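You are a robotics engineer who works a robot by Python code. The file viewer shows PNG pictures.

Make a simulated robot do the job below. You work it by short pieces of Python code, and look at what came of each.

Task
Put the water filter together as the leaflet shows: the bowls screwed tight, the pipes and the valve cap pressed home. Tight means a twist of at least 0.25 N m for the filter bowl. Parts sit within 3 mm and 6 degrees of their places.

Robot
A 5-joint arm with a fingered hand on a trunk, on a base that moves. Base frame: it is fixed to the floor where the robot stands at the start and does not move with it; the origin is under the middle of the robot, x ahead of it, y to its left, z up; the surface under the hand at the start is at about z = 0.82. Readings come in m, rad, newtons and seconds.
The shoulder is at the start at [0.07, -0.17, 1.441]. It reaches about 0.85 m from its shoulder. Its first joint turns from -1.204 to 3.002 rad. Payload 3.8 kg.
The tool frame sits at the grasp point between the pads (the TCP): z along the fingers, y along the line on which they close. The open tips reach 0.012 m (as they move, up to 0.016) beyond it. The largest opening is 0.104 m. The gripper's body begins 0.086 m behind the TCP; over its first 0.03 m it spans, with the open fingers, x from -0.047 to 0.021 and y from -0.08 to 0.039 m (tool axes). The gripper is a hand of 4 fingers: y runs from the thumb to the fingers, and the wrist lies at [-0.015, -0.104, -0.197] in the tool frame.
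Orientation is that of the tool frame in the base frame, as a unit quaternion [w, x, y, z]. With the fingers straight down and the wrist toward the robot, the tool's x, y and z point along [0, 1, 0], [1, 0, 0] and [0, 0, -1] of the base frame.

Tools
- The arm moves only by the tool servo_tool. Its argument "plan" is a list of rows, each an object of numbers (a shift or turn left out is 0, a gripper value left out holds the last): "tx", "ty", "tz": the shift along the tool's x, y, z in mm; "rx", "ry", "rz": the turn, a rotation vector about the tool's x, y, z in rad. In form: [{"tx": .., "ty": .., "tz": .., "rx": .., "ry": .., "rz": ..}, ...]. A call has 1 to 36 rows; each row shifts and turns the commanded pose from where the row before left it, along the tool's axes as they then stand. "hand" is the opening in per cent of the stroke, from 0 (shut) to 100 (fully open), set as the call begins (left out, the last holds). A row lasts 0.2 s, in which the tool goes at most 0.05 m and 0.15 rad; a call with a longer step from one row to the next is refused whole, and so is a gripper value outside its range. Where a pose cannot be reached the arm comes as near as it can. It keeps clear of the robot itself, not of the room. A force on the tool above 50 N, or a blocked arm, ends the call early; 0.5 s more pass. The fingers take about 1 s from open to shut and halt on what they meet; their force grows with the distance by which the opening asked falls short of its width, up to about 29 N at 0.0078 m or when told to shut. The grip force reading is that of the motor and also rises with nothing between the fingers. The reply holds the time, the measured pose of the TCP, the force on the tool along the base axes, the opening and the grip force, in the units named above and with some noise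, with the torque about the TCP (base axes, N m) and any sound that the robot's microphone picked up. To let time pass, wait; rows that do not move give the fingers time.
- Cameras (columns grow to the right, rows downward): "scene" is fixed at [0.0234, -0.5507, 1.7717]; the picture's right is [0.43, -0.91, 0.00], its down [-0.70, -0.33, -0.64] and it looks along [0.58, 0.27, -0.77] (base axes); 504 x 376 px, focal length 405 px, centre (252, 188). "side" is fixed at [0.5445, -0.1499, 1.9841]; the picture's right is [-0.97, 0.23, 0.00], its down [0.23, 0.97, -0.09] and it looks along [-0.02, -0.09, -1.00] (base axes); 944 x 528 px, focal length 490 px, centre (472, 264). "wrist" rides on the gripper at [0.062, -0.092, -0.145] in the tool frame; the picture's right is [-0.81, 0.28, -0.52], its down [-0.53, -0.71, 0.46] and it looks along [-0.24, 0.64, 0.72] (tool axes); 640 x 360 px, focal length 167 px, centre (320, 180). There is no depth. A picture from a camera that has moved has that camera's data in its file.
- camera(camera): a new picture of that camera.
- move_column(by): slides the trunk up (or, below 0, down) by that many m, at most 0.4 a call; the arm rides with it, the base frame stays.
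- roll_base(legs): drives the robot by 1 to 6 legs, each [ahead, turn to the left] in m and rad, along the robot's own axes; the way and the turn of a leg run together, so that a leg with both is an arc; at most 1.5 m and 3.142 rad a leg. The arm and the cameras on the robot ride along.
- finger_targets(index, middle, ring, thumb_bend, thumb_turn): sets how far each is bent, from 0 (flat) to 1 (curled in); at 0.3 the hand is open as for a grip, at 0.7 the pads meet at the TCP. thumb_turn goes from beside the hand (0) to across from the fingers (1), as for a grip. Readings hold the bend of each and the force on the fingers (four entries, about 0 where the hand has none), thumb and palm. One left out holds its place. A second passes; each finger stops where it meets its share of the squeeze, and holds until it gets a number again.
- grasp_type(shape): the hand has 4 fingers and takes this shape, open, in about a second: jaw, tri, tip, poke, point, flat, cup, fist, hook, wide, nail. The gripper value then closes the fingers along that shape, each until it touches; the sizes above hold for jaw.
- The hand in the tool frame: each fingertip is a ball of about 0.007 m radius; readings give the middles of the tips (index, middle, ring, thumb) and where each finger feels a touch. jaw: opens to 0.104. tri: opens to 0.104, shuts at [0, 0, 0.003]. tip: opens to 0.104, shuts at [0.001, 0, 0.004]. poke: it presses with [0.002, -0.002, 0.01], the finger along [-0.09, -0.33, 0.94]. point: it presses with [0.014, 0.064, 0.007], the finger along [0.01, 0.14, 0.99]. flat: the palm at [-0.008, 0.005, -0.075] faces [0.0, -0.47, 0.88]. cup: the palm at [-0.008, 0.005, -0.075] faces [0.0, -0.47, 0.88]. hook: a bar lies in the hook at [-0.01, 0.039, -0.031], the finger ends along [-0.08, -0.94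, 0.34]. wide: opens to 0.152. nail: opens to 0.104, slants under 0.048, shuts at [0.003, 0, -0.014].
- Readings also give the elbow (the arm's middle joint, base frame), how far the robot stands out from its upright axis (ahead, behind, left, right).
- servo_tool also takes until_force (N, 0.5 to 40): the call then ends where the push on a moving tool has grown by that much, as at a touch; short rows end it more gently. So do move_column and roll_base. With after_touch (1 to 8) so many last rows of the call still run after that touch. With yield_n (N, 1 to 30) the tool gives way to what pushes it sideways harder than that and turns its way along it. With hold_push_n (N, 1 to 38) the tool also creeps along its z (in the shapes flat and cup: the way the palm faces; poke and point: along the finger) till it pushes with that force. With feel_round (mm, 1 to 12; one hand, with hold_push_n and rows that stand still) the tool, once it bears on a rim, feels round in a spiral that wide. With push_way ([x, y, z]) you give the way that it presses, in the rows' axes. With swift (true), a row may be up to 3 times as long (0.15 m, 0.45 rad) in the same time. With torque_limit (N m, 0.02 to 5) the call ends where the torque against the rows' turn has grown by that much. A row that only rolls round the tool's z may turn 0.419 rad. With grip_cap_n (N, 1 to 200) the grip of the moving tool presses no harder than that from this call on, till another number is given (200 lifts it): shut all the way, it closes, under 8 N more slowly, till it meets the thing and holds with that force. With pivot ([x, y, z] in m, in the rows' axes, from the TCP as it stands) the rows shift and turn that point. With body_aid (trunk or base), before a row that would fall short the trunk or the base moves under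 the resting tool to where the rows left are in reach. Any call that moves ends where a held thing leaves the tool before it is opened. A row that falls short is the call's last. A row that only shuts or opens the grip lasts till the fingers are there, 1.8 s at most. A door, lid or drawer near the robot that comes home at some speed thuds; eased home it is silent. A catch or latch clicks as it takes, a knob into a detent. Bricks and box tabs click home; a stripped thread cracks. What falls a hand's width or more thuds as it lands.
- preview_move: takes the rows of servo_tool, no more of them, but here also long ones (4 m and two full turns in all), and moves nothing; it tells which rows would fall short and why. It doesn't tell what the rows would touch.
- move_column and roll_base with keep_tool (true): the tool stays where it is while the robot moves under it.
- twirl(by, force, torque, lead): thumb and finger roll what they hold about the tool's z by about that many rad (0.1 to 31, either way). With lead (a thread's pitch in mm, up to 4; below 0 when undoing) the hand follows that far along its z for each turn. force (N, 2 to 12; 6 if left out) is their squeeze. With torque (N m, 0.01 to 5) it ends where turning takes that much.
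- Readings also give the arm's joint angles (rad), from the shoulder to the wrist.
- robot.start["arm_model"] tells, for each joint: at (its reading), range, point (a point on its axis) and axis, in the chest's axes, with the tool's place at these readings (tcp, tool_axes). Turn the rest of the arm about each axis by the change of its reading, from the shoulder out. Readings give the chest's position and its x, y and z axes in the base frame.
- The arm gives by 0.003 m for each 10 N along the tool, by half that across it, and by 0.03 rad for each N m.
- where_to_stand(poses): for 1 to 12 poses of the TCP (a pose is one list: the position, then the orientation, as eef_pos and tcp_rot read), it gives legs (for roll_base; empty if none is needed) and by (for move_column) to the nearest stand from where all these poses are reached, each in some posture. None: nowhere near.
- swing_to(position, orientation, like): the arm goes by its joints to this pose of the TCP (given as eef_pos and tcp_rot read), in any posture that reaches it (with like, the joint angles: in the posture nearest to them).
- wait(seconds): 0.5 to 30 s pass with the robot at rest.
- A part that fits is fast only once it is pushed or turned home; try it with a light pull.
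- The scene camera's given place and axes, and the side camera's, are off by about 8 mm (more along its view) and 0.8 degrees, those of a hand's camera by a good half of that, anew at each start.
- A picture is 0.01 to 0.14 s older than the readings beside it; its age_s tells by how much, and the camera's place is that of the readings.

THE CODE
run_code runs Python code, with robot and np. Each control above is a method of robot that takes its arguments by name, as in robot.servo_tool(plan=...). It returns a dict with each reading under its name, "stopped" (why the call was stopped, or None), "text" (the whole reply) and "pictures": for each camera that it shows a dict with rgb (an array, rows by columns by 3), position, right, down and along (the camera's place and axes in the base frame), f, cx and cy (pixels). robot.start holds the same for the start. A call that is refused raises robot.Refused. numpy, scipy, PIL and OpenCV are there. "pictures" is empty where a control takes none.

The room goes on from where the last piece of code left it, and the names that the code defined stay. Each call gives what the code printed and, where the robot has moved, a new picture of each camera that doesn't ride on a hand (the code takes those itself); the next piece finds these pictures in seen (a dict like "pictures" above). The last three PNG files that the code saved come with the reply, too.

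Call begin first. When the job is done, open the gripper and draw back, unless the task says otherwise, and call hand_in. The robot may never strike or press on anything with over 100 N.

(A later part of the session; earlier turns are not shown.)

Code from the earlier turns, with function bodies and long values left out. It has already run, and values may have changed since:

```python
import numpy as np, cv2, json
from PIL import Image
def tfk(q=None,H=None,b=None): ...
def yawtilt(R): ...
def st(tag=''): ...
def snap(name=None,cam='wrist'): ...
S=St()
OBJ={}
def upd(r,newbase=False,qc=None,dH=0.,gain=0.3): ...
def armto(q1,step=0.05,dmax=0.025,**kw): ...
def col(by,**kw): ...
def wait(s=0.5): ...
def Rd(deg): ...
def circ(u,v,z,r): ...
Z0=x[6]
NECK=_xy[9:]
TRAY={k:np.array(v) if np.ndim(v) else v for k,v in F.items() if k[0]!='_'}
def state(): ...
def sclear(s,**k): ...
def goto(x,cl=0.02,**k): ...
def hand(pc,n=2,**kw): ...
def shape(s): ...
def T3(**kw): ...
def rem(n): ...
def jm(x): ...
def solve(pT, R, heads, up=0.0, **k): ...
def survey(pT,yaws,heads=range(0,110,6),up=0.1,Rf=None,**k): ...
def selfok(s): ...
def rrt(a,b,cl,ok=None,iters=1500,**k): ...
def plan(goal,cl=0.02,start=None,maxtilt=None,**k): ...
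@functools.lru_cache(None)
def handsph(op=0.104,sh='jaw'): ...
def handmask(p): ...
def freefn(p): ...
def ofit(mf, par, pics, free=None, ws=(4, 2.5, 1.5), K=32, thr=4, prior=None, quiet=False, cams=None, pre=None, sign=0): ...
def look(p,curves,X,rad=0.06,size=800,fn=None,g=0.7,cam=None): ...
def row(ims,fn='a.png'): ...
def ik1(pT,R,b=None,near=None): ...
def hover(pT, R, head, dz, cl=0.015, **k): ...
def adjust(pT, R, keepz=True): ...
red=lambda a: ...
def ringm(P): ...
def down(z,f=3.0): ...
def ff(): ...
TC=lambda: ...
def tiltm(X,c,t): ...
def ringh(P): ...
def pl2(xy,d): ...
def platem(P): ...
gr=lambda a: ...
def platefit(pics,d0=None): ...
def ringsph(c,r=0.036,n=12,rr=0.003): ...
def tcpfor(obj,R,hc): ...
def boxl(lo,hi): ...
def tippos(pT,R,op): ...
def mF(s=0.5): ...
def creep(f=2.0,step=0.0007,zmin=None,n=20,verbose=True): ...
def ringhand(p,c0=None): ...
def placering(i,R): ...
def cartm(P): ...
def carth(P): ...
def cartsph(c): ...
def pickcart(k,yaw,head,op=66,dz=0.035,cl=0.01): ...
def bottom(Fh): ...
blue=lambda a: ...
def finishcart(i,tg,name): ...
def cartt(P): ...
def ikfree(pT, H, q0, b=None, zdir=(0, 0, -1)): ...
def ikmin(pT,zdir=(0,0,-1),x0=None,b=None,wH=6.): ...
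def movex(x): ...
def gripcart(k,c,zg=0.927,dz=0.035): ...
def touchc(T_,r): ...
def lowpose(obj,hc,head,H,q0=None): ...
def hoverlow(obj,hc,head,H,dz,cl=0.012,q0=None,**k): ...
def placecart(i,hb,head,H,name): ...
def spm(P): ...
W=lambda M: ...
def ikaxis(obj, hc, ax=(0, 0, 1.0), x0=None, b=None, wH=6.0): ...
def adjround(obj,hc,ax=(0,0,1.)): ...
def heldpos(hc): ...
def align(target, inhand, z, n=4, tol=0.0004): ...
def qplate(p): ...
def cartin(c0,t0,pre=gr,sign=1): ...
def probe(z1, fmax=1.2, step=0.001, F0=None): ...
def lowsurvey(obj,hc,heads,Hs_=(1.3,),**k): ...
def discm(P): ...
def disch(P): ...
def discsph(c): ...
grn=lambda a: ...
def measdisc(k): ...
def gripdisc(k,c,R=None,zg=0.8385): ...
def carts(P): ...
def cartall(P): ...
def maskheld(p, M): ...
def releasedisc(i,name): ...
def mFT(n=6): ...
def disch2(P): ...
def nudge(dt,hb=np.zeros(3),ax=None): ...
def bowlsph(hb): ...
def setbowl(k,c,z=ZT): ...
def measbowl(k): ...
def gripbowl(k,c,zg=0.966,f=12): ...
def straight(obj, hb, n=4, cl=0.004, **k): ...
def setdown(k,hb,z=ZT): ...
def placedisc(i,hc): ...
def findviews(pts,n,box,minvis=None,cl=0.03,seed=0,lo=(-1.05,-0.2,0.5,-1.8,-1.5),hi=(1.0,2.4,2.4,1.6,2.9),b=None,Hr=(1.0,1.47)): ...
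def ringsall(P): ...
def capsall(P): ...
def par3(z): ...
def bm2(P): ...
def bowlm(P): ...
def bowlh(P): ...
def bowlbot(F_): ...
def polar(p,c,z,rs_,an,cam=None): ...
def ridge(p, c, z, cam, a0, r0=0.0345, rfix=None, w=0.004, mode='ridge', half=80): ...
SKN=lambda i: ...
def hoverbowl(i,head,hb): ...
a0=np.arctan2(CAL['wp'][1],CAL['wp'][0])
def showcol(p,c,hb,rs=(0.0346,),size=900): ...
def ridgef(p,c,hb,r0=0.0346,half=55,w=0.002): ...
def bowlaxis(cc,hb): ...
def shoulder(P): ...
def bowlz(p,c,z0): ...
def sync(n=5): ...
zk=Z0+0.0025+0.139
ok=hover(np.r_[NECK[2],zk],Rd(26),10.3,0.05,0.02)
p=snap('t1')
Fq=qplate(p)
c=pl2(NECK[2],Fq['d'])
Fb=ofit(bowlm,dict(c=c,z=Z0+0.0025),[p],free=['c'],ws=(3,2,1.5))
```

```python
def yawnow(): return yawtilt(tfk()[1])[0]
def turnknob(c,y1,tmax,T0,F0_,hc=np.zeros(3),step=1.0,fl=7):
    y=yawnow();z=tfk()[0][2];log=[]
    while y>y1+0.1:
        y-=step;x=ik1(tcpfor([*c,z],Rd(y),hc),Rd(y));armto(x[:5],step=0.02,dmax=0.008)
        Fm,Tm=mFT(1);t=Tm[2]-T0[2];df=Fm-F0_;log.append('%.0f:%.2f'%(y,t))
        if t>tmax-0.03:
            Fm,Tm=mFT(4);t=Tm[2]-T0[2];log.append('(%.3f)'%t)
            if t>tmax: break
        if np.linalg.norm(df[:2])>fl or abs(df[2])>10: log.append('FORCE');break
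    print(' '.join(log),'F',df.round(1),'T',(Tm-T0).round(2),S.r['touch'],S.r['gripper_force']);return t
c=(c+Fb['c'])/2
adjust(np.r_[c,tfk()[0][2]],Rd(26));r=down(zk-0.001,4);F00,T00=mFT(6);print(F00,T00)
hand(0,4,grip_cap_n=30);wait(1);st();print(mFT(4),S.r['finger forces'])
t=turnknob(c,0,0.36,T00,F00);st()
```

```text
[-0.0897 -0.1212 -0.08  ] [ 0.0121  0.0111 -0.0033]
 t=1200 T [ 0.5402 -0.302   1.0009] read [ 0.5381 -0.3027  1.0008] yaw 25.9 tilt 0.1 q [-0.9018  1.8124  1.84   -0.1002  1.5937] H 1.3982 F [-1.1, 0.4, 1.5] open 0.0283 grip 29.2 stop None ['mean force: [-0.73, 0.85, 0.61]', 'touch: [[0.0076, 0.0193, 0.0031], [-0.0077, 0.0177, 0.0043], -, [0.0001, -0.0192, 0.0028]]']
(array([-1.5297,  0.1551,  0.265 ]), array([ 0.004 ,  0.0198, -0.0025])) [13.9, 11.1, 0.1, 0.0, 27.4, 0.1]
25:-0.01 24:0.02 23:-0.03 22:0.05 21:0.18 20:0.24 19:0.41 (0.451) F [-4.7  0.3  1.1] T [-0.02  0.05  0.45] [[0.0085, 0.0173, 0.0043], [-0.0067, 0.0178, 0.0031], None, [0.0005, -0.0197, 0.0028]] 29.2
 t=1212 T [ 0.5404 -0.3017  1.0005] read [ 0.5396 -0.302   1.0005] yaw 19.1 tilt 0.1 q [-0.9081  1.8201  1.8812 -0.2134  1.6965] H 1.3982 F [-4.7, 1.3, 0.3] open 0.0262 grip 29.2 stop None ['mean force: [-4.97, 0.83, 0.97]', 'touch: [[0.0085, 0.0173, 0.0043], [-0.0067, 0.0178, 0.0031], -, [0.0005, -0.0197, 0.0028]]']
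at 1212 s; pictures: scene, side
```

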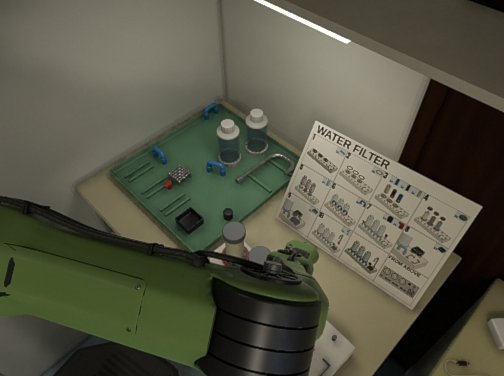

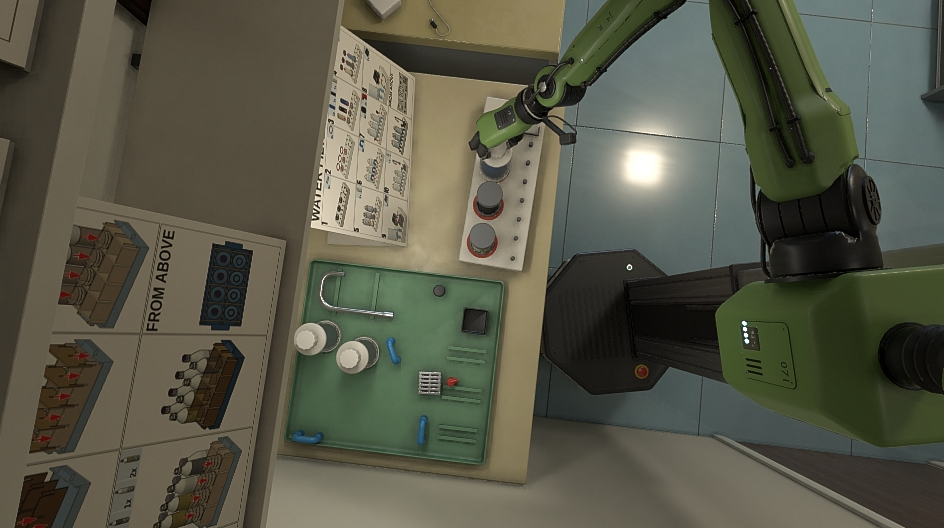

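```python
def nullF(c,F0_,T0,k=0.00018,n=4,tol=1.0):
    y=yawnow();z=tfk()[0][2]
    for _ in range(n):
        Fm,Tm=mFT(2);df=Fm-F0_;print('   F',df.round(1),'T',(Tm-T0).round(2))
        if np.linalg.norm(df[:2])<tol: break
        c=c+k*df[:2];x=ik1(np.r_[c,z],Rd(y));armto(x[:5],step=0.02,dmax=0.008)
    return c
c2=nullF(c,F00,T00);print(c2-c);st()
```

```text
F [-4.6 -0.9  1. ] T [-0.    0.08  0.48]
   F [-3.7 -1.4  2.7] T [-0.02  0.09  0.52]
   F [-1.9 -0.4  3.9] T [-0.02  0.09  0.59]
   F [-1.9 -0.1  3.8] T [-0.03  0.09  0.6 ]
[-0.0022 -0.0005]
 t=1218 T [ 0.5387 -0.3022  0.9995] read [ 0.5395 -0.3022  1.0003] yaw 19.2 tilt 0.0 q [-0.9076  1.8126  1.8806 -0.2121  1.6871] H 1.3982 F [-1.1, 1.0, 4.7] open 0.0265 grip 28.5 stop None ['touch: [[0.0069, 0.0184, 0.0039], [-0.0069, 0.0188, 0.0031], -, [-0.0002, -0.021, 0.0033]]', "joints allow a turn about the tool's z of: [0.349, -0.175]"]
at 1218 s; pictures: scene, side
```

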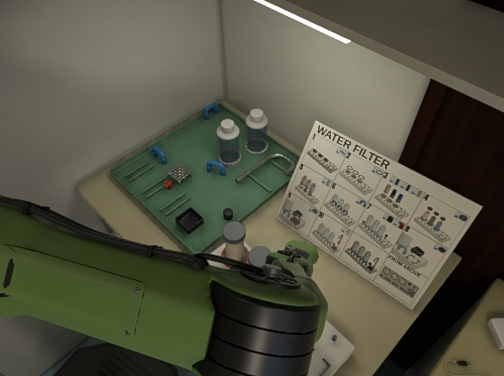

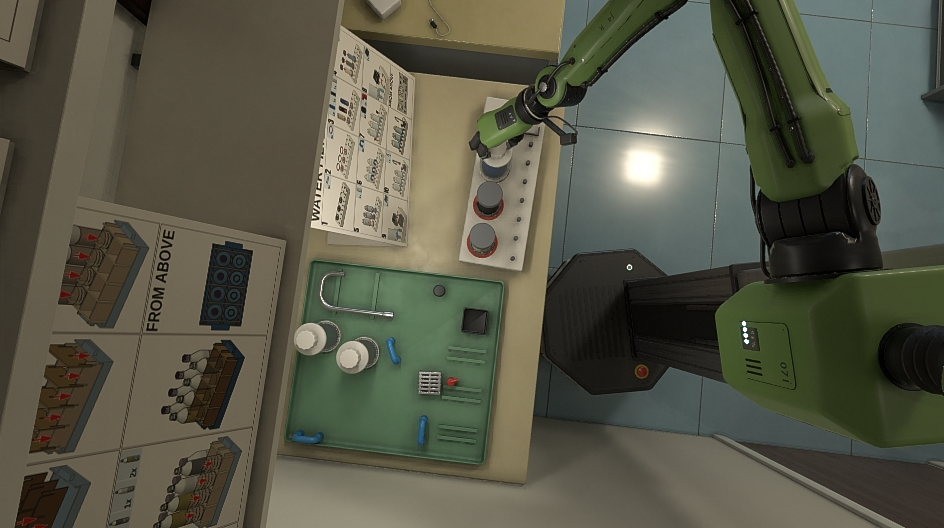

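```python
print(S.r.keys())
r=hand(55,5);print([k for k in S.r.keys() if 'sound' in k or 'hear' in k]);wait();st();print(mFT(2))
col(0.05);wait();st()
p=snap('t2');Fq=qplate(p);c=pl2(NECK[2],Fq['d']);print(Fq,c,bowlz(p,c,Z0+0.002))
Fb=ofit(bowlm,dict(c=c,z=Z0+0.0025),[p],free=['c'],ws=(3,2,1.5));print(Fb)
Image.fromarray(look(p,bowlm(dict(c=c,z=Z0+0.0025))+platem(Fq),[*c,0.93],0.13,900)).save('a.png')
for k in ('bowlB','bowlC'):
    print(k);lowsurvey([*TRAY[k],0.966],[0,0,0],range(14,50,6),(1.25,1.3),op=0.056,sh='tri',skip=(k,k+'k'))
```

```text
dict_keys(['stopped', 'text', 'time_s', 'eef_pos', 'tcp_rot', 'ft_force', 'torque', 'opening', 'gripper_force', 'shape', 'bend', 'finger forces', 'fingertips', 'touch', 'joint angles', 'elbow', "joints allow a turn about the tool's z of", 'trunk travel left (down, up)', 'robot x, y, heading', 'stands out', 'chest position', 'chest axes', 'pictures'])
[]
 t=1221 T [ 0.5387 -0.3022  0.9995] read [ 0.5397 -0.3027  1.0015] yaw 19.2 tilt 0.0 q [-0.9076  1.8126  1.8806 -0.2121  1.6871] H 1.3982 F [0.3, 1.0, 0.8] open 0.0568 grip 0.1 stop None ['mean force: [-0.07, -0.28, -0.02]']
(array([-0.0806,  0.0206,  0.005 ]), array([0.0142, 0.0205, 0.    ]))
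 t=1224 T [ 0.5391 -0.3022  1.0496] read [ 0.5406 -0.3021  1.0501] yaw 19.2 tilt 0.0 q [-0.9076  1.8131  1.8802 -0.2115  1.6873] H 1.4482 F [0.2, 0.3, 1.0] open 0.0568 grip 0.1 stop None ['mean force: [0.15, -0.17, -0.24]']
{'d': array([-0.001,  0.001, -0.003]), 'dz': np.float64(-0.0008261435191256138)} [ 0.5378 -0.3011] 0.0020254422083463286
fit n 77 med 0.54 inl 0.49 {'c': [0.5376, -0.3014]}
{'c': array([ 0.5376, -0.3014]), 'z': np.float64(0.8629796809363008)}
bowlB
32 1.25 [ 1.17  0.28  0.53 -1.08  0.18] [9. 0.] {'bowlC': 0.0256, 'bowlCk': 0.0331, 'wallB': 0.0438}
38 1.25 [ 1.06  0.4   0.73 -1.2   0.32] [2.8 0. ] {'bowlC': 0.0236, 'bowlCk': 0.0302, 'wallB': 0.0443}
38 1.3 [ 1.03  0.39  0.61 -1.05  0.33] [3.4 0. ] {'bowlC': 0.0238, 'bowlCk': 0.0305, 'wallB': 0.0443}
44 1.25 [ 0.97  0.52  0.85 -1.29  0.49] [-4.5  0. ] {'bowlC': 0.0218, 'bowlCk': 0.0277, 'wallB': 0.0458}
44 1.3 [ 0.93  0.51  0.75 -1.16  0.51] [-3.8  0. ] {'bowlC': 0.0219, 'bowlCk': 0.0279, 'wallB': 0.0456}
bowlC
14 1.25 [ 1.04 -0.13  0.83 -1.24 -0.11] [25.9  0. ] {'bowlB': 0.0255, 'bowlBk': 0.033, 'pipe1:0': 0.0907}
14 1.3 [ 1.01 -0.13  0.73 -1.1  -0.12] [25.7  0. ] {'bowlB': 0.0254, 'bowlBk': 0.0329, 'pipe1:0': 0.0907}
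20 1.25 [ 0.96 -0.03  1.01 -1.32 -0.02] [22.3  0. ] {'bowlB': 0.024, 'bowlBk': 0.0305, 'pipe1:0': 0.0908}
20 1.3 [ 0.91 -0.02  0.93 -1.19 -0.02] [22.2  0. ] {'bowlB': 0.0239, 'bowlBk': 0.0305, 'pipe1:0': 0.0908}
26 1.25 [ 0.89  0.09  1.15 -1.4   0.1 ] [17.5  0. ] {'bowlB': 0.0222, 'bowlBk': 0.0275, 'pipe1:1': 0.0908}
26 1.3 [ 0.84  0.09  1.07 -1.27  0.1 ] [17.7  0. ] {'bowlB': 0.0222, 'bowlBk': 0.0276, 'pipe1:1': 0.0908}
32 1.25 [ 0.83  0.21  1.26 -1.46  0.24] [11.7  0. ] {'bowlB': 0.0204, 'bowlBk': 0.0244, 'cbeige:cap': 0.0811}
32 1.3 [ 0.77  0.21  1.19 -1.34  0.25] [12.1  0. ] {'bowlB': 0.0205, 'bowlBk': 0.0246, 'pipe1:1': 0.0909}
38 1.25 [ 0.76  0.34  1.34 -1.53  0.42] [4.7 0. ] {'bowlB': 0.019, 'bowlBk': 0.0215, 'cbeige:cap': 0.0704}
38 1.3 [ 0.7   0.33  1.28 -1.41  0.43] [5.4 0. ] {'bowlB': 0.0191, 'bowlBk': 0.0218, 'pipe1:1': 0.0912}
44 1.25 [ 0.7   0.47  1.4  -1.61  0.62] [-4.  0.] {'bowlB': 0.0183, 'bowlBk': 0.0198, 'cbeige:cap': 0.0627}
44 1.3 [ 0.63  0.46  1.34 -1.48  0.64] [-2.9  0. ] {'bowlB': 0.0183, 'bowlBk': 0.0199, 'cbeige:cap': 0.0837}
at 1223 s; pictures: scene, side, a.png
```

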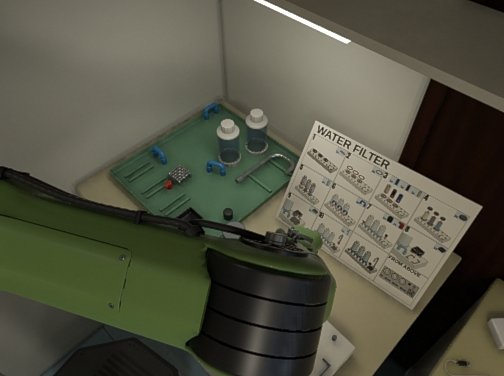

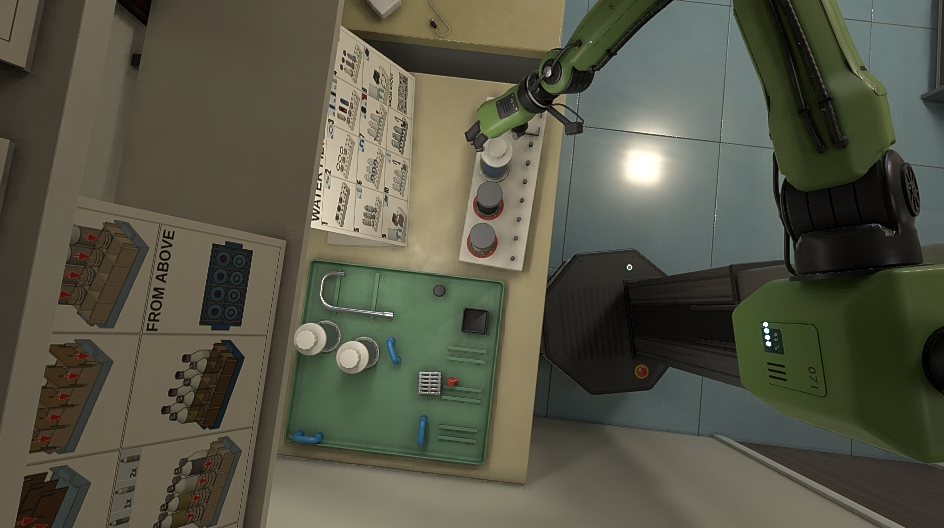

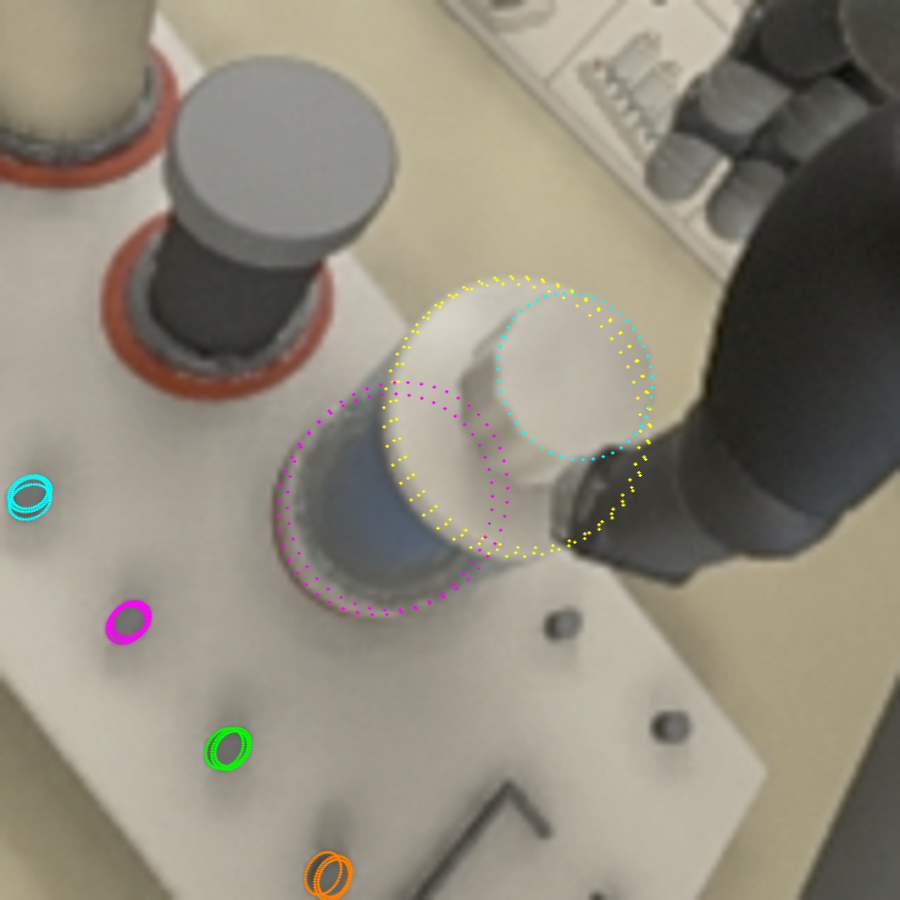

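```python
ok=hoverlow([*TRAY['bowlC'],0.966],[0,0,0],26,1.27,0.06,cl=0.015,q0=np.array([0.87,0.09,1.1,-1.35,0.1]));print(ok)
Fa,im=measbowl('bowlC');Image.fromarray(im).save('a.png')
```

```text
True
 t=1245 T [0.8031 0.1546 1.026 ] read [0.8032 0.1549 1.0263] yaw 17.6 tilt 0.0 q [ 0.866   0.0893  1.1274 -1.3511  0.0961] H 1.3300 F [0.4, -0.1, -1.0] open 0.0568 grip 0.0 stop None ['mean force: [0.39, 0.13, 0.17]']
fit n 83 med 0.45 inl 0.58 {'c': [0.8029, 0.155]}
moved [-0.0001  0.0005]
at 1245 s; pictures: scene, side, a.png
```

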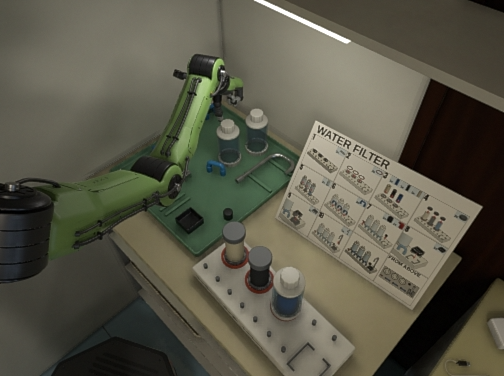

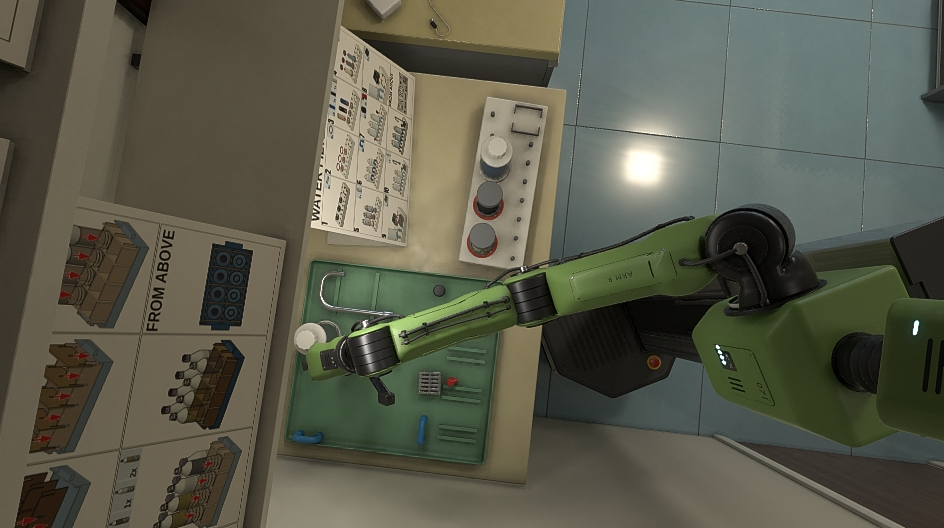

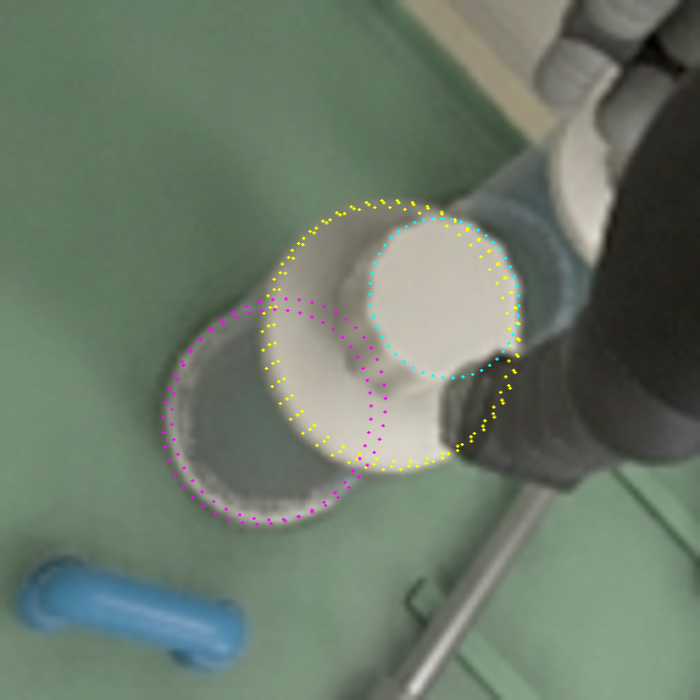

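```python
hb=gripbowl('bowlC',Fa['c']);col(0.03);wait();p=snap()
print(ridge(p,hb,hb[2]-0.0146,TC(),a0));cc=ridgef(p,hb,hb);print(cc);cc=cc[0]
Image.fromarray(showcol(p,cc,hb,size=700)).save('a.png')
```

```text
t=1253 T [0.8027 0.1552 0.966 ] read [0.8027 0.1548 0.9668] yaw 17.7 tilt 0.1 q [ 0.8662  0.0882  1.1275 -1.3512  0.0949] H 1.2698 F [-0.6, 0.0, 0.2] open 0.0314 grip 11.6 stop None ['mean force: [-0.15, 0.48, 0.27]', 'touch: [[0.0073, 0.0166, 0.0036], [-0.0071, 0.0163, 0.0039], -, [0.0006, -0.0221, 0.003]]']
 t=1256 T [0.8029 0.1551 0.9941] read [0.8017 0.1547 0.994 ] yaw 17.7 tilt 0.1 q [ 0.866   0.0882  1.1282 -1.3514  0.0948] H 1.2978 F [-0.4, -0.2, 0.2] open 0.0317 grip 11.5 stop None ['mean force: [0.13, -0.21, -1.01]', 'touch: [[0.0079, 0.0169, 0.0035], [-0.0072, 0.0157, 0.0042], -, [0.0013, -0.0214, 0.0028]]']
hb [ 0.0005 -0.0022  0.14  ] [-0.0002 -0.0001  0.14  ]
(array([ 0.0002, -0.0025]), np.float64(0.03492463066569496), np.float64(9.275162942344595e-05), np.float64(1.0))
(array([ 0.0004, -0.0028]), np.float64(9.0965956744328e-05), np.float64(1.0))
at 1257 s; pictures: scene, side, a.png
```

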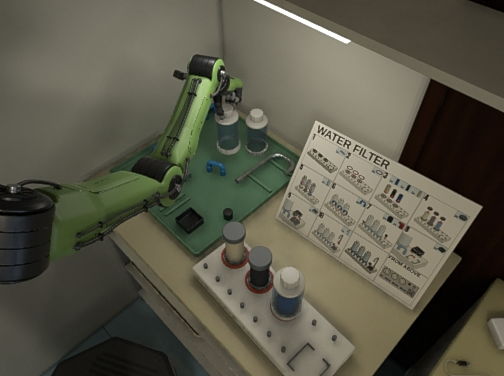

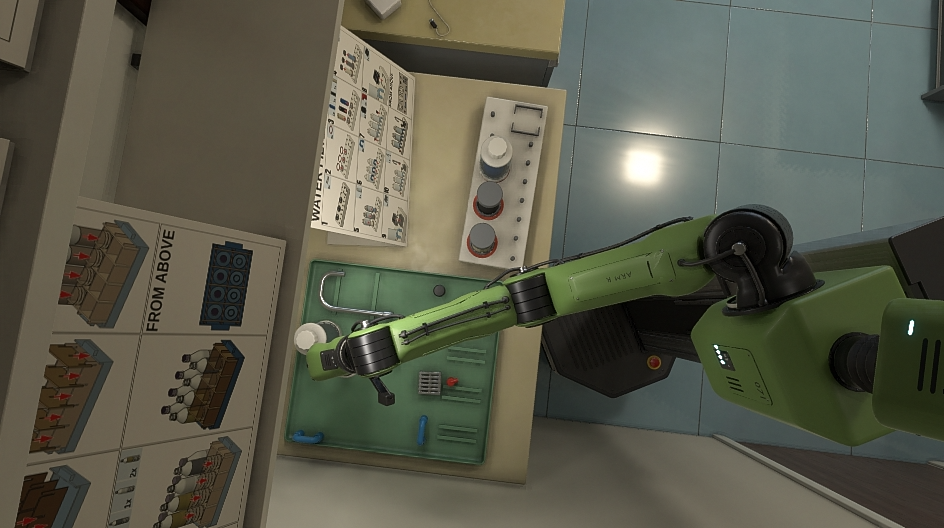

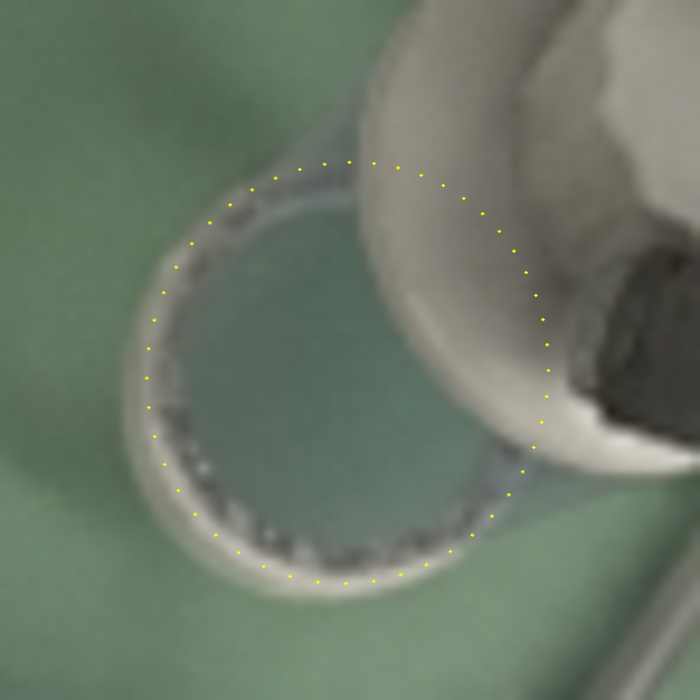

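```python
def bowldown(i,hb,cc):
    hb2,ax=bowlaxis(cc,hb)
    p=snap();Fq=qplate(p);c=pl2(NECK[i],Fq['d']);print(Fq,ridgef(p,cc,hb))
    adjround([*c,0.985],hb2,ax);wait()
    p=snap();Fq=qplate(p);c=pl2(NECK[i],Fq['d']);e=c-heldpos(hb2)[:2];print(Fq,e)
    if np.linalg.norm(e)>0.0006: adjround([*c,0.985],hb2,ax)
    r=down(tfk()[0][2]-0.035,4);assert not r['stopped'];print(mFT(2))
    r=down(Z0+0.0123+0.004+hb[2],4);assert not r['stopped'];wait();st()
    p=snap();Fq=qplate(p);c=pl2(NECK[i],Fq['d']);print(Fq,c-heldpos(hb2)[:2],ridgef(p,cc,hb))
    ps=snap(None,'scene')
    Image.fromarray(np.hstack([look(p,[circ(*c,Z0+0.003,0.0356)],[*c,0.88],0.06,700),look(ps,[],[*c,0.92],0.1,700)])).save('a.png')
    return c,hb2,ax
col(0.11);print(S.H,sclear(state()))
ok=hoverbowl(1,-10,hb);print(ok);assert ok
c,hb2,ax=bowldown(1,hb,cc)
```

```text
1.4377928388592034 (0.0066, 'shelf')
ends too close (0.0066, 'shelf') (0.0203, 'cblack:cap')
NO PATH
 t=1260 T [0.8029 0.1549 1.134 ] read [0.8026 0.1538 1.1341] yaw 17.7 tilt 0.1 q [ 0.8654  0.0882  1.1291 -1.3513  0.0948] H 1.4378 F [0.0, 0.6, -1.2] open 0.0309 grip 11.5 stop None ['mean force: [0.46, 0.19, -0.98]', 'touch: [[0.0069, 0.0177, 0.0047], [-0.0068, 0.0167, 0.0043], -, [0.0012, -0.022, 0.0033]]']
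False
Traceback (most recent call last):
  File "code125", line 14, in <module>
    ok=hoverbowl(1,-10,hb);print(ok);assert ok
                                            ^^
AssertionError
at 1260 s; pictures: scene, side
```

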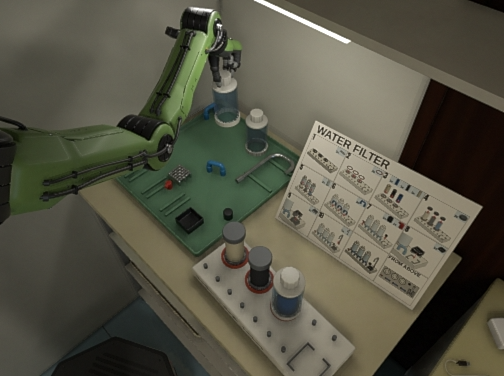

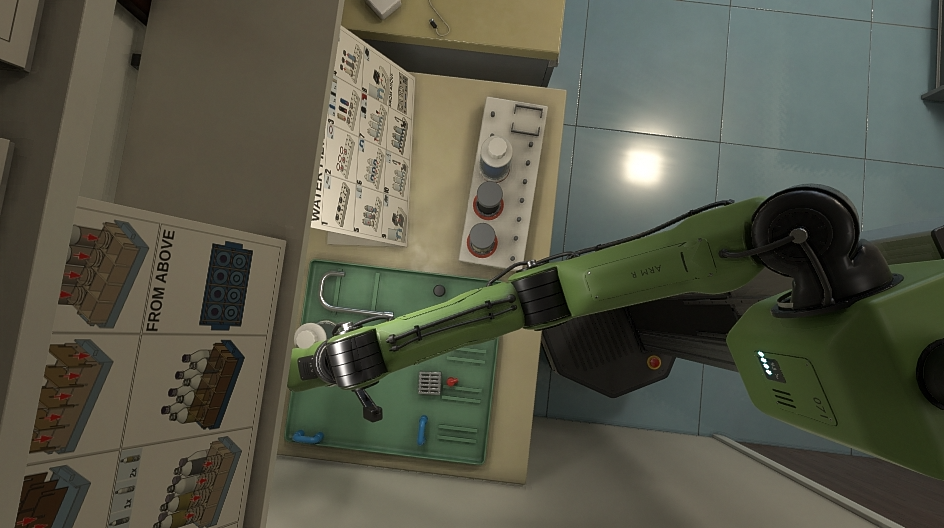

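```python
col(-0.05);print(sclear(state(),each=3))
s=lowpose([0.62,0.10,tfk()[0][2]-hb[2]],hb,None,S.H,S.q);s[6]=S.b[2];print(s,sclear(s,each=3))
print(goto(s,0.012,maxtilt=12))
ok=hoverbowl(1,-10,hb);print(ok);assert ok
c,hb2,ax=bowldown(1,hb,cc)
```

```text
{'bowlB': 0.0267, 'bowlBk': 0.0427, 'shelf': 0.0522}
[ 0.3841  0.0699  2.0517 -1.7938  0.1082  1.3878  0.1316] {'dtray': 0.0985, 'grid': 0.1009, 'pipe1:2': 0.1103}
True
 t=1271 T [ 0.5473 -0.2129  1.134 ] read [ 0.5467 -0.2131  1.1354] yaw -10.3 tilt 0.0 q [ 0.2779  0.0074  2.0565 -1.6894  0.0119] H 1.4750 F [-0.6, -0.1, -1.0] open 0.0316 grip 11.8 stop None ['mean force: [0.09, -0.14, -1.15]', 'touch: [[0.0065, 0.0172, 0.005], [-0.0069, 0.0159, 0.0043], -, [-0.0003, -0.0215, 0.0029]]']
True
{'d': array([0.0012, 0.0012, 0.0003]), 'dz': np.float64(-8.701209706065816e-05)} (array([-0.0025, -0.0023]), np.float64(6.929294073420092e-05), np.float64(0.5945945945945946))
{'d': array([0.0007, 0.0013, 0.0013]), 'dz': np.float64(0.00014817526775207017)} [-0.0004  0.0001]
(array([-0.0835,  0.4412, -1.17  ]), array([-0.0285, -0.0253,  0.015 ]))
 t=1283 T [ 0.5488 -0.2121  1.0167] read [ 0.5485 -0.2128  1.0157] yaw -10.3 tilt 0.3 q [ 0.2668  0.0053  2.0463 -1.663   0.0113] H 1.3633 F [-0.6, -0.5, -0.7] open 0.0323 grip 12.2 stop None ['mean force: [-0.06, 0.3, -0.91]', 'touch: [[0.0075, 0.0173, 0.0045], [-0.006, 0.0159, 0.0033], -, [0.0005, -0.0217, 0.0029]]']
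{'d': array([0.0003, 0.0008, 0.0004]), 'dz': np.float64(7.716031215499227e-05)} [-0.0007 -0.0004] (array([ 0.0008, -0.0014]), np.float64(0.00032964383413748577), np.float64(1.0))
at 1283 s; pictures: scene, side, a.png
```

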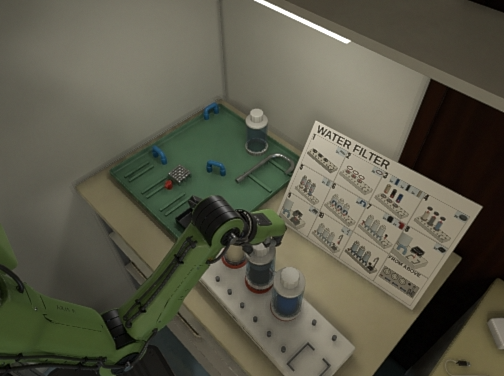

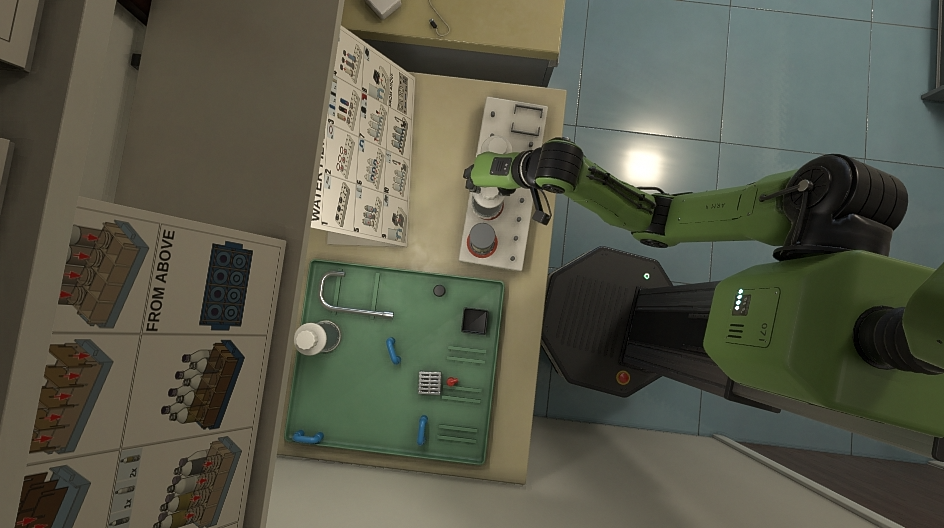

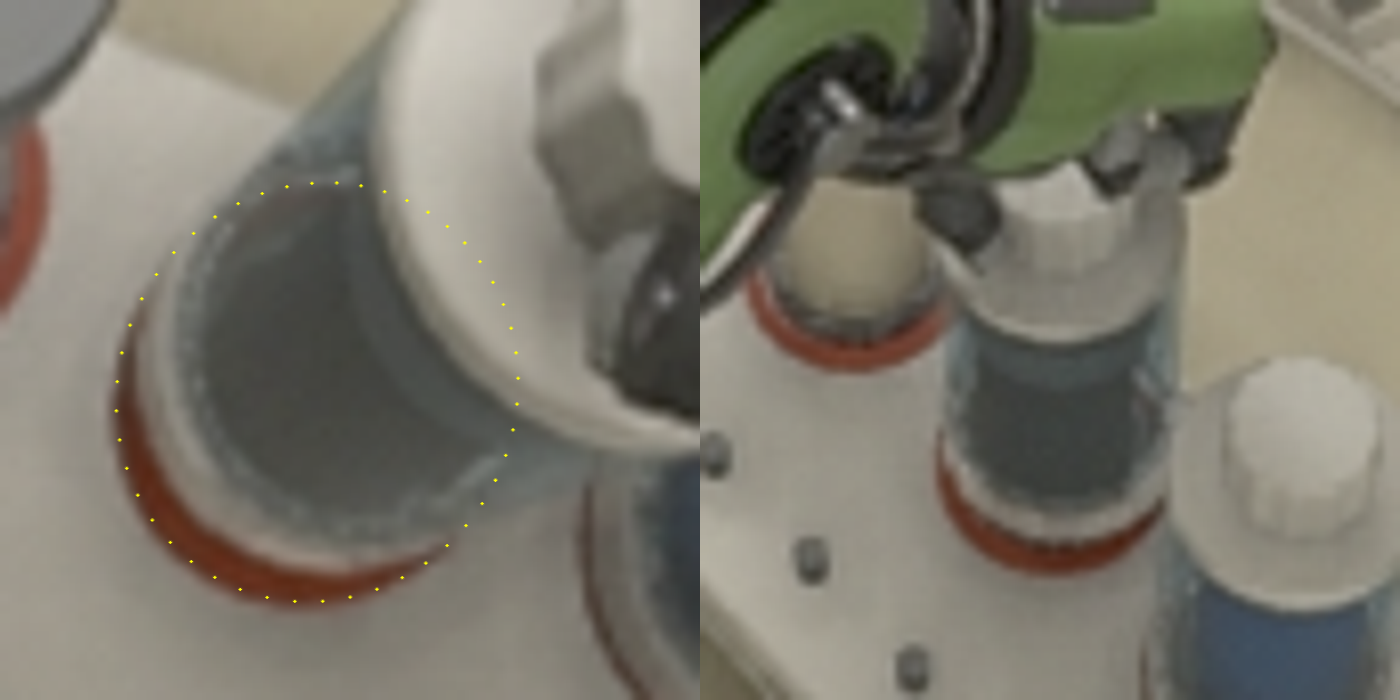

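```python
def bowlseat(i,hb,hb2,ax,d):
    adjround(heldpos(hb2)+np.r_[d,0],hb2,ax)
    F00,T00=mFT(6)
    ok,F_=probe(Z0+0.002+hb[2],1.2,0.001,F00);zb=heldpos(hb2)[2]-Z0
    F1,T1=mFT(6);print('bottom',zb,(F1-F00).round(2),(T1-T00).round(3));return zb,F1-F00,T1-T00
zb,dF,dT=bowlseat(1,hb,hb2,ax,[-0.0012,-0.0004])
```

```text
contact at 1.0099 [ 0.3 -0.6  3.3]
bottom 0.00945089081205186 [ 0.61 -0.74  3.48] [0.014 0.057 0.015]
at 1297 s; pictures: scene, side
```

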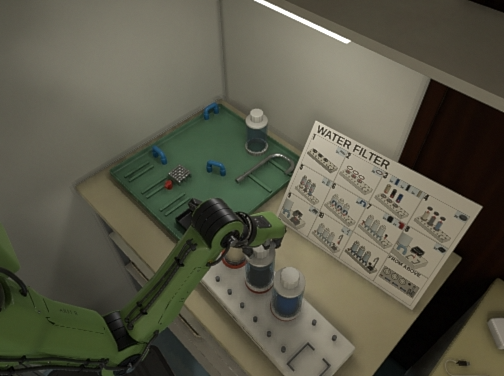

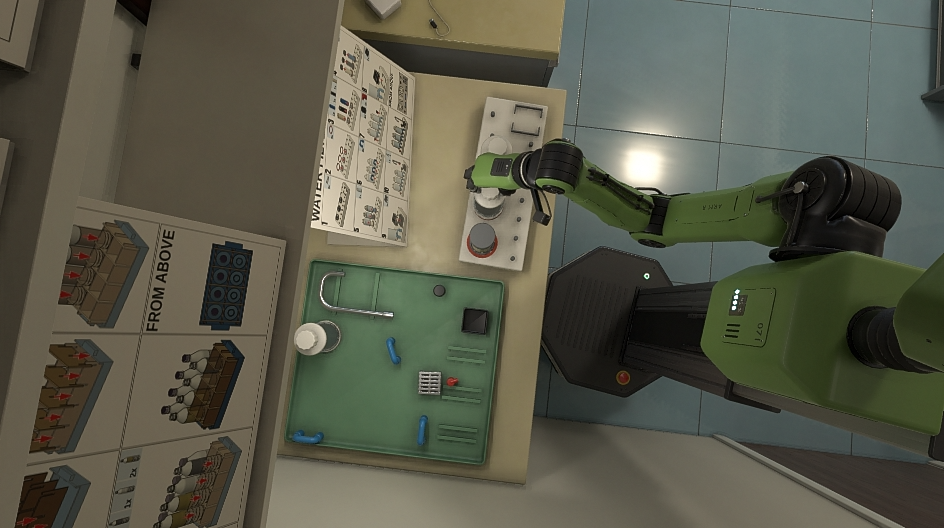

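```python
def bowlscrew(i):
    hand(55,4);S.held=None;wait()
    p=snap();Fq=qplate(p);c=pl2(NECK[i],Fq['d'])
    Fb=ofit(bowlm,dict(c=c,z=Z0+0.0105),[p],free=['c'],ws=(3,2,1.5));print(Fb,c)
    im=[look(p,bowlm(dict(c=c,z=Z0+0.0105)),[*c,0.93],0.08,600)]
    assert np.linalg.norm(Fb['c']-c)<0.0025
    c=(c+Fb['c'])/2
    adjround([*c,Z0+0.0105+0.137],[0.0005,0,0]);shape('tip');hand(50,4);wait()
    zs=[bowlz(snap(),c,Z0+0.0105)]
    for k in range(4):
        r=robot.twirl(by=6.28,force=10);upd(r);print(r['text'].split('chest axes')[1].split('\n',1)[1].replace('\n','; '))
        hand(55,4);wait();p=snap();zs.append(bowlz(p,c,Z0+zs[-1]-0.003));print(np.round(zs,4))
        if r['stopped']: break
        if tfk()[0][2]>Z0+0.0025+0.139: col(-0.003)
    im.append(look(p,bowlm(dict(c=c,z=Z0+0.002)),[*c,0.93],0.08,600));im.append(look(snap(None,'scene'),[],[*c,0.92],0.1,600))
    Image.fromarray(np.hstack(im)).save('a.png');st()
bowlscrew(1)
```

```text
fit n 60 med 0.25 inl 0.63 {'c': [0.5457, -0.2111]}
{'c': array([ 0.5457, -0.2111]), 'z': np.float64(0.8709796809363008)} [ 0.5458 -0.211 ]
fingers rolled: 6.283; strokes: 10
[0.0114 0.008 ]
fingers rolled: 6.318; strokes: 10
[0.0114 0.008  0.0039]
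fingers rolled: 2.548; strokes: 5; stopped: it turns too hard, or the strokes slip, at about 0.62 N m
[0.0114 0.008  0.0039 0.0039]
 t=1370 T [ 0.5451 -0.2125  1.0019] read [ 0.5452 -0.2131  1.0025] yaw -10.2 tilt 0.2 q [ 0.2575  0.0071  2.0541 -1.6644  0.0082] H 1.3503 F [0.1, 0.7, 0.7] open 0.058 grip 0.1 stop None ['mean force: [-0.21, 0.25, 0.3]']
at 1370 s; pictures: scene, side, a.png
```

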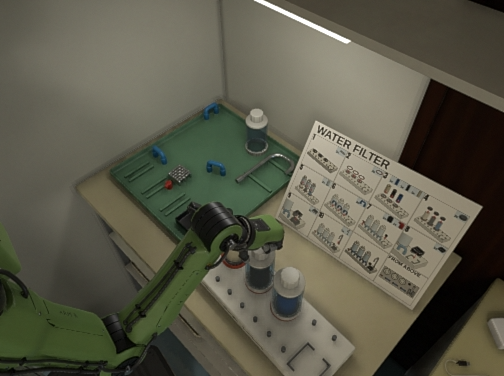

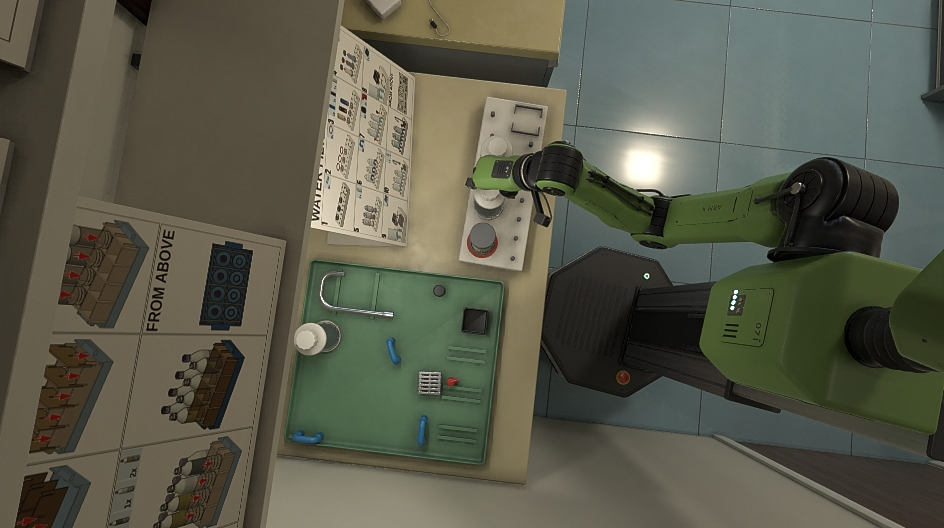

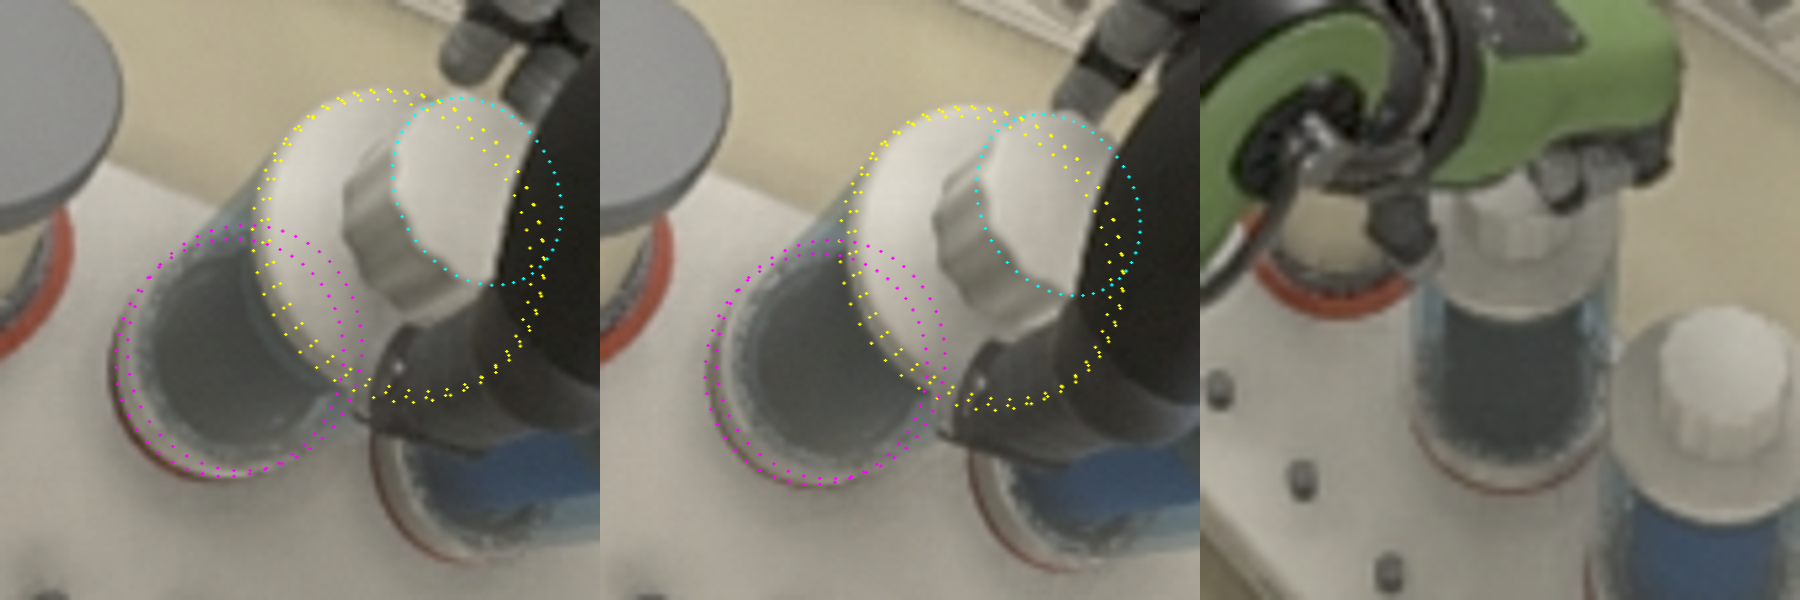

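```python
col(0.05);shape('tri');hand(55,3)
for k in ('cblack','cblack:cap'):
    if k in OBJ: rem(k)
setbowl('b1',NECK[1],Z0+0.0025)
ok=hoverlow([*TRAY['bowlB'],0.966],[0,0,0],38,1.25,0.06,cl=0.015,q0=np.array([1.06,0.4,0.73,-1.2,0.32]));print(ok)
Fa,im=measbowl('bowlB');Image.fromarray(im).save('a.png')
```

```text
True
 t=1385 T [0.8952 0.1265 1.0257] read [0.8957 0.1271 1.0248] yaw 3.2 tilt 0.0 q [ 1.0586  0.3899  0.73   -1.2003  0.3162] H 1.3100 F [-0.2, 0.2, -0.3] open 0.0573 grip 0.0 stop None ['mean force: [0.15, -0.02, 0.07]']
fit n 79 med 0.40 inl 0.54 {'c': [0.8951, 0.1245]}
moved [ 0.     -0.0017]
at 1385 s; pictures: scene, side, a.png
```

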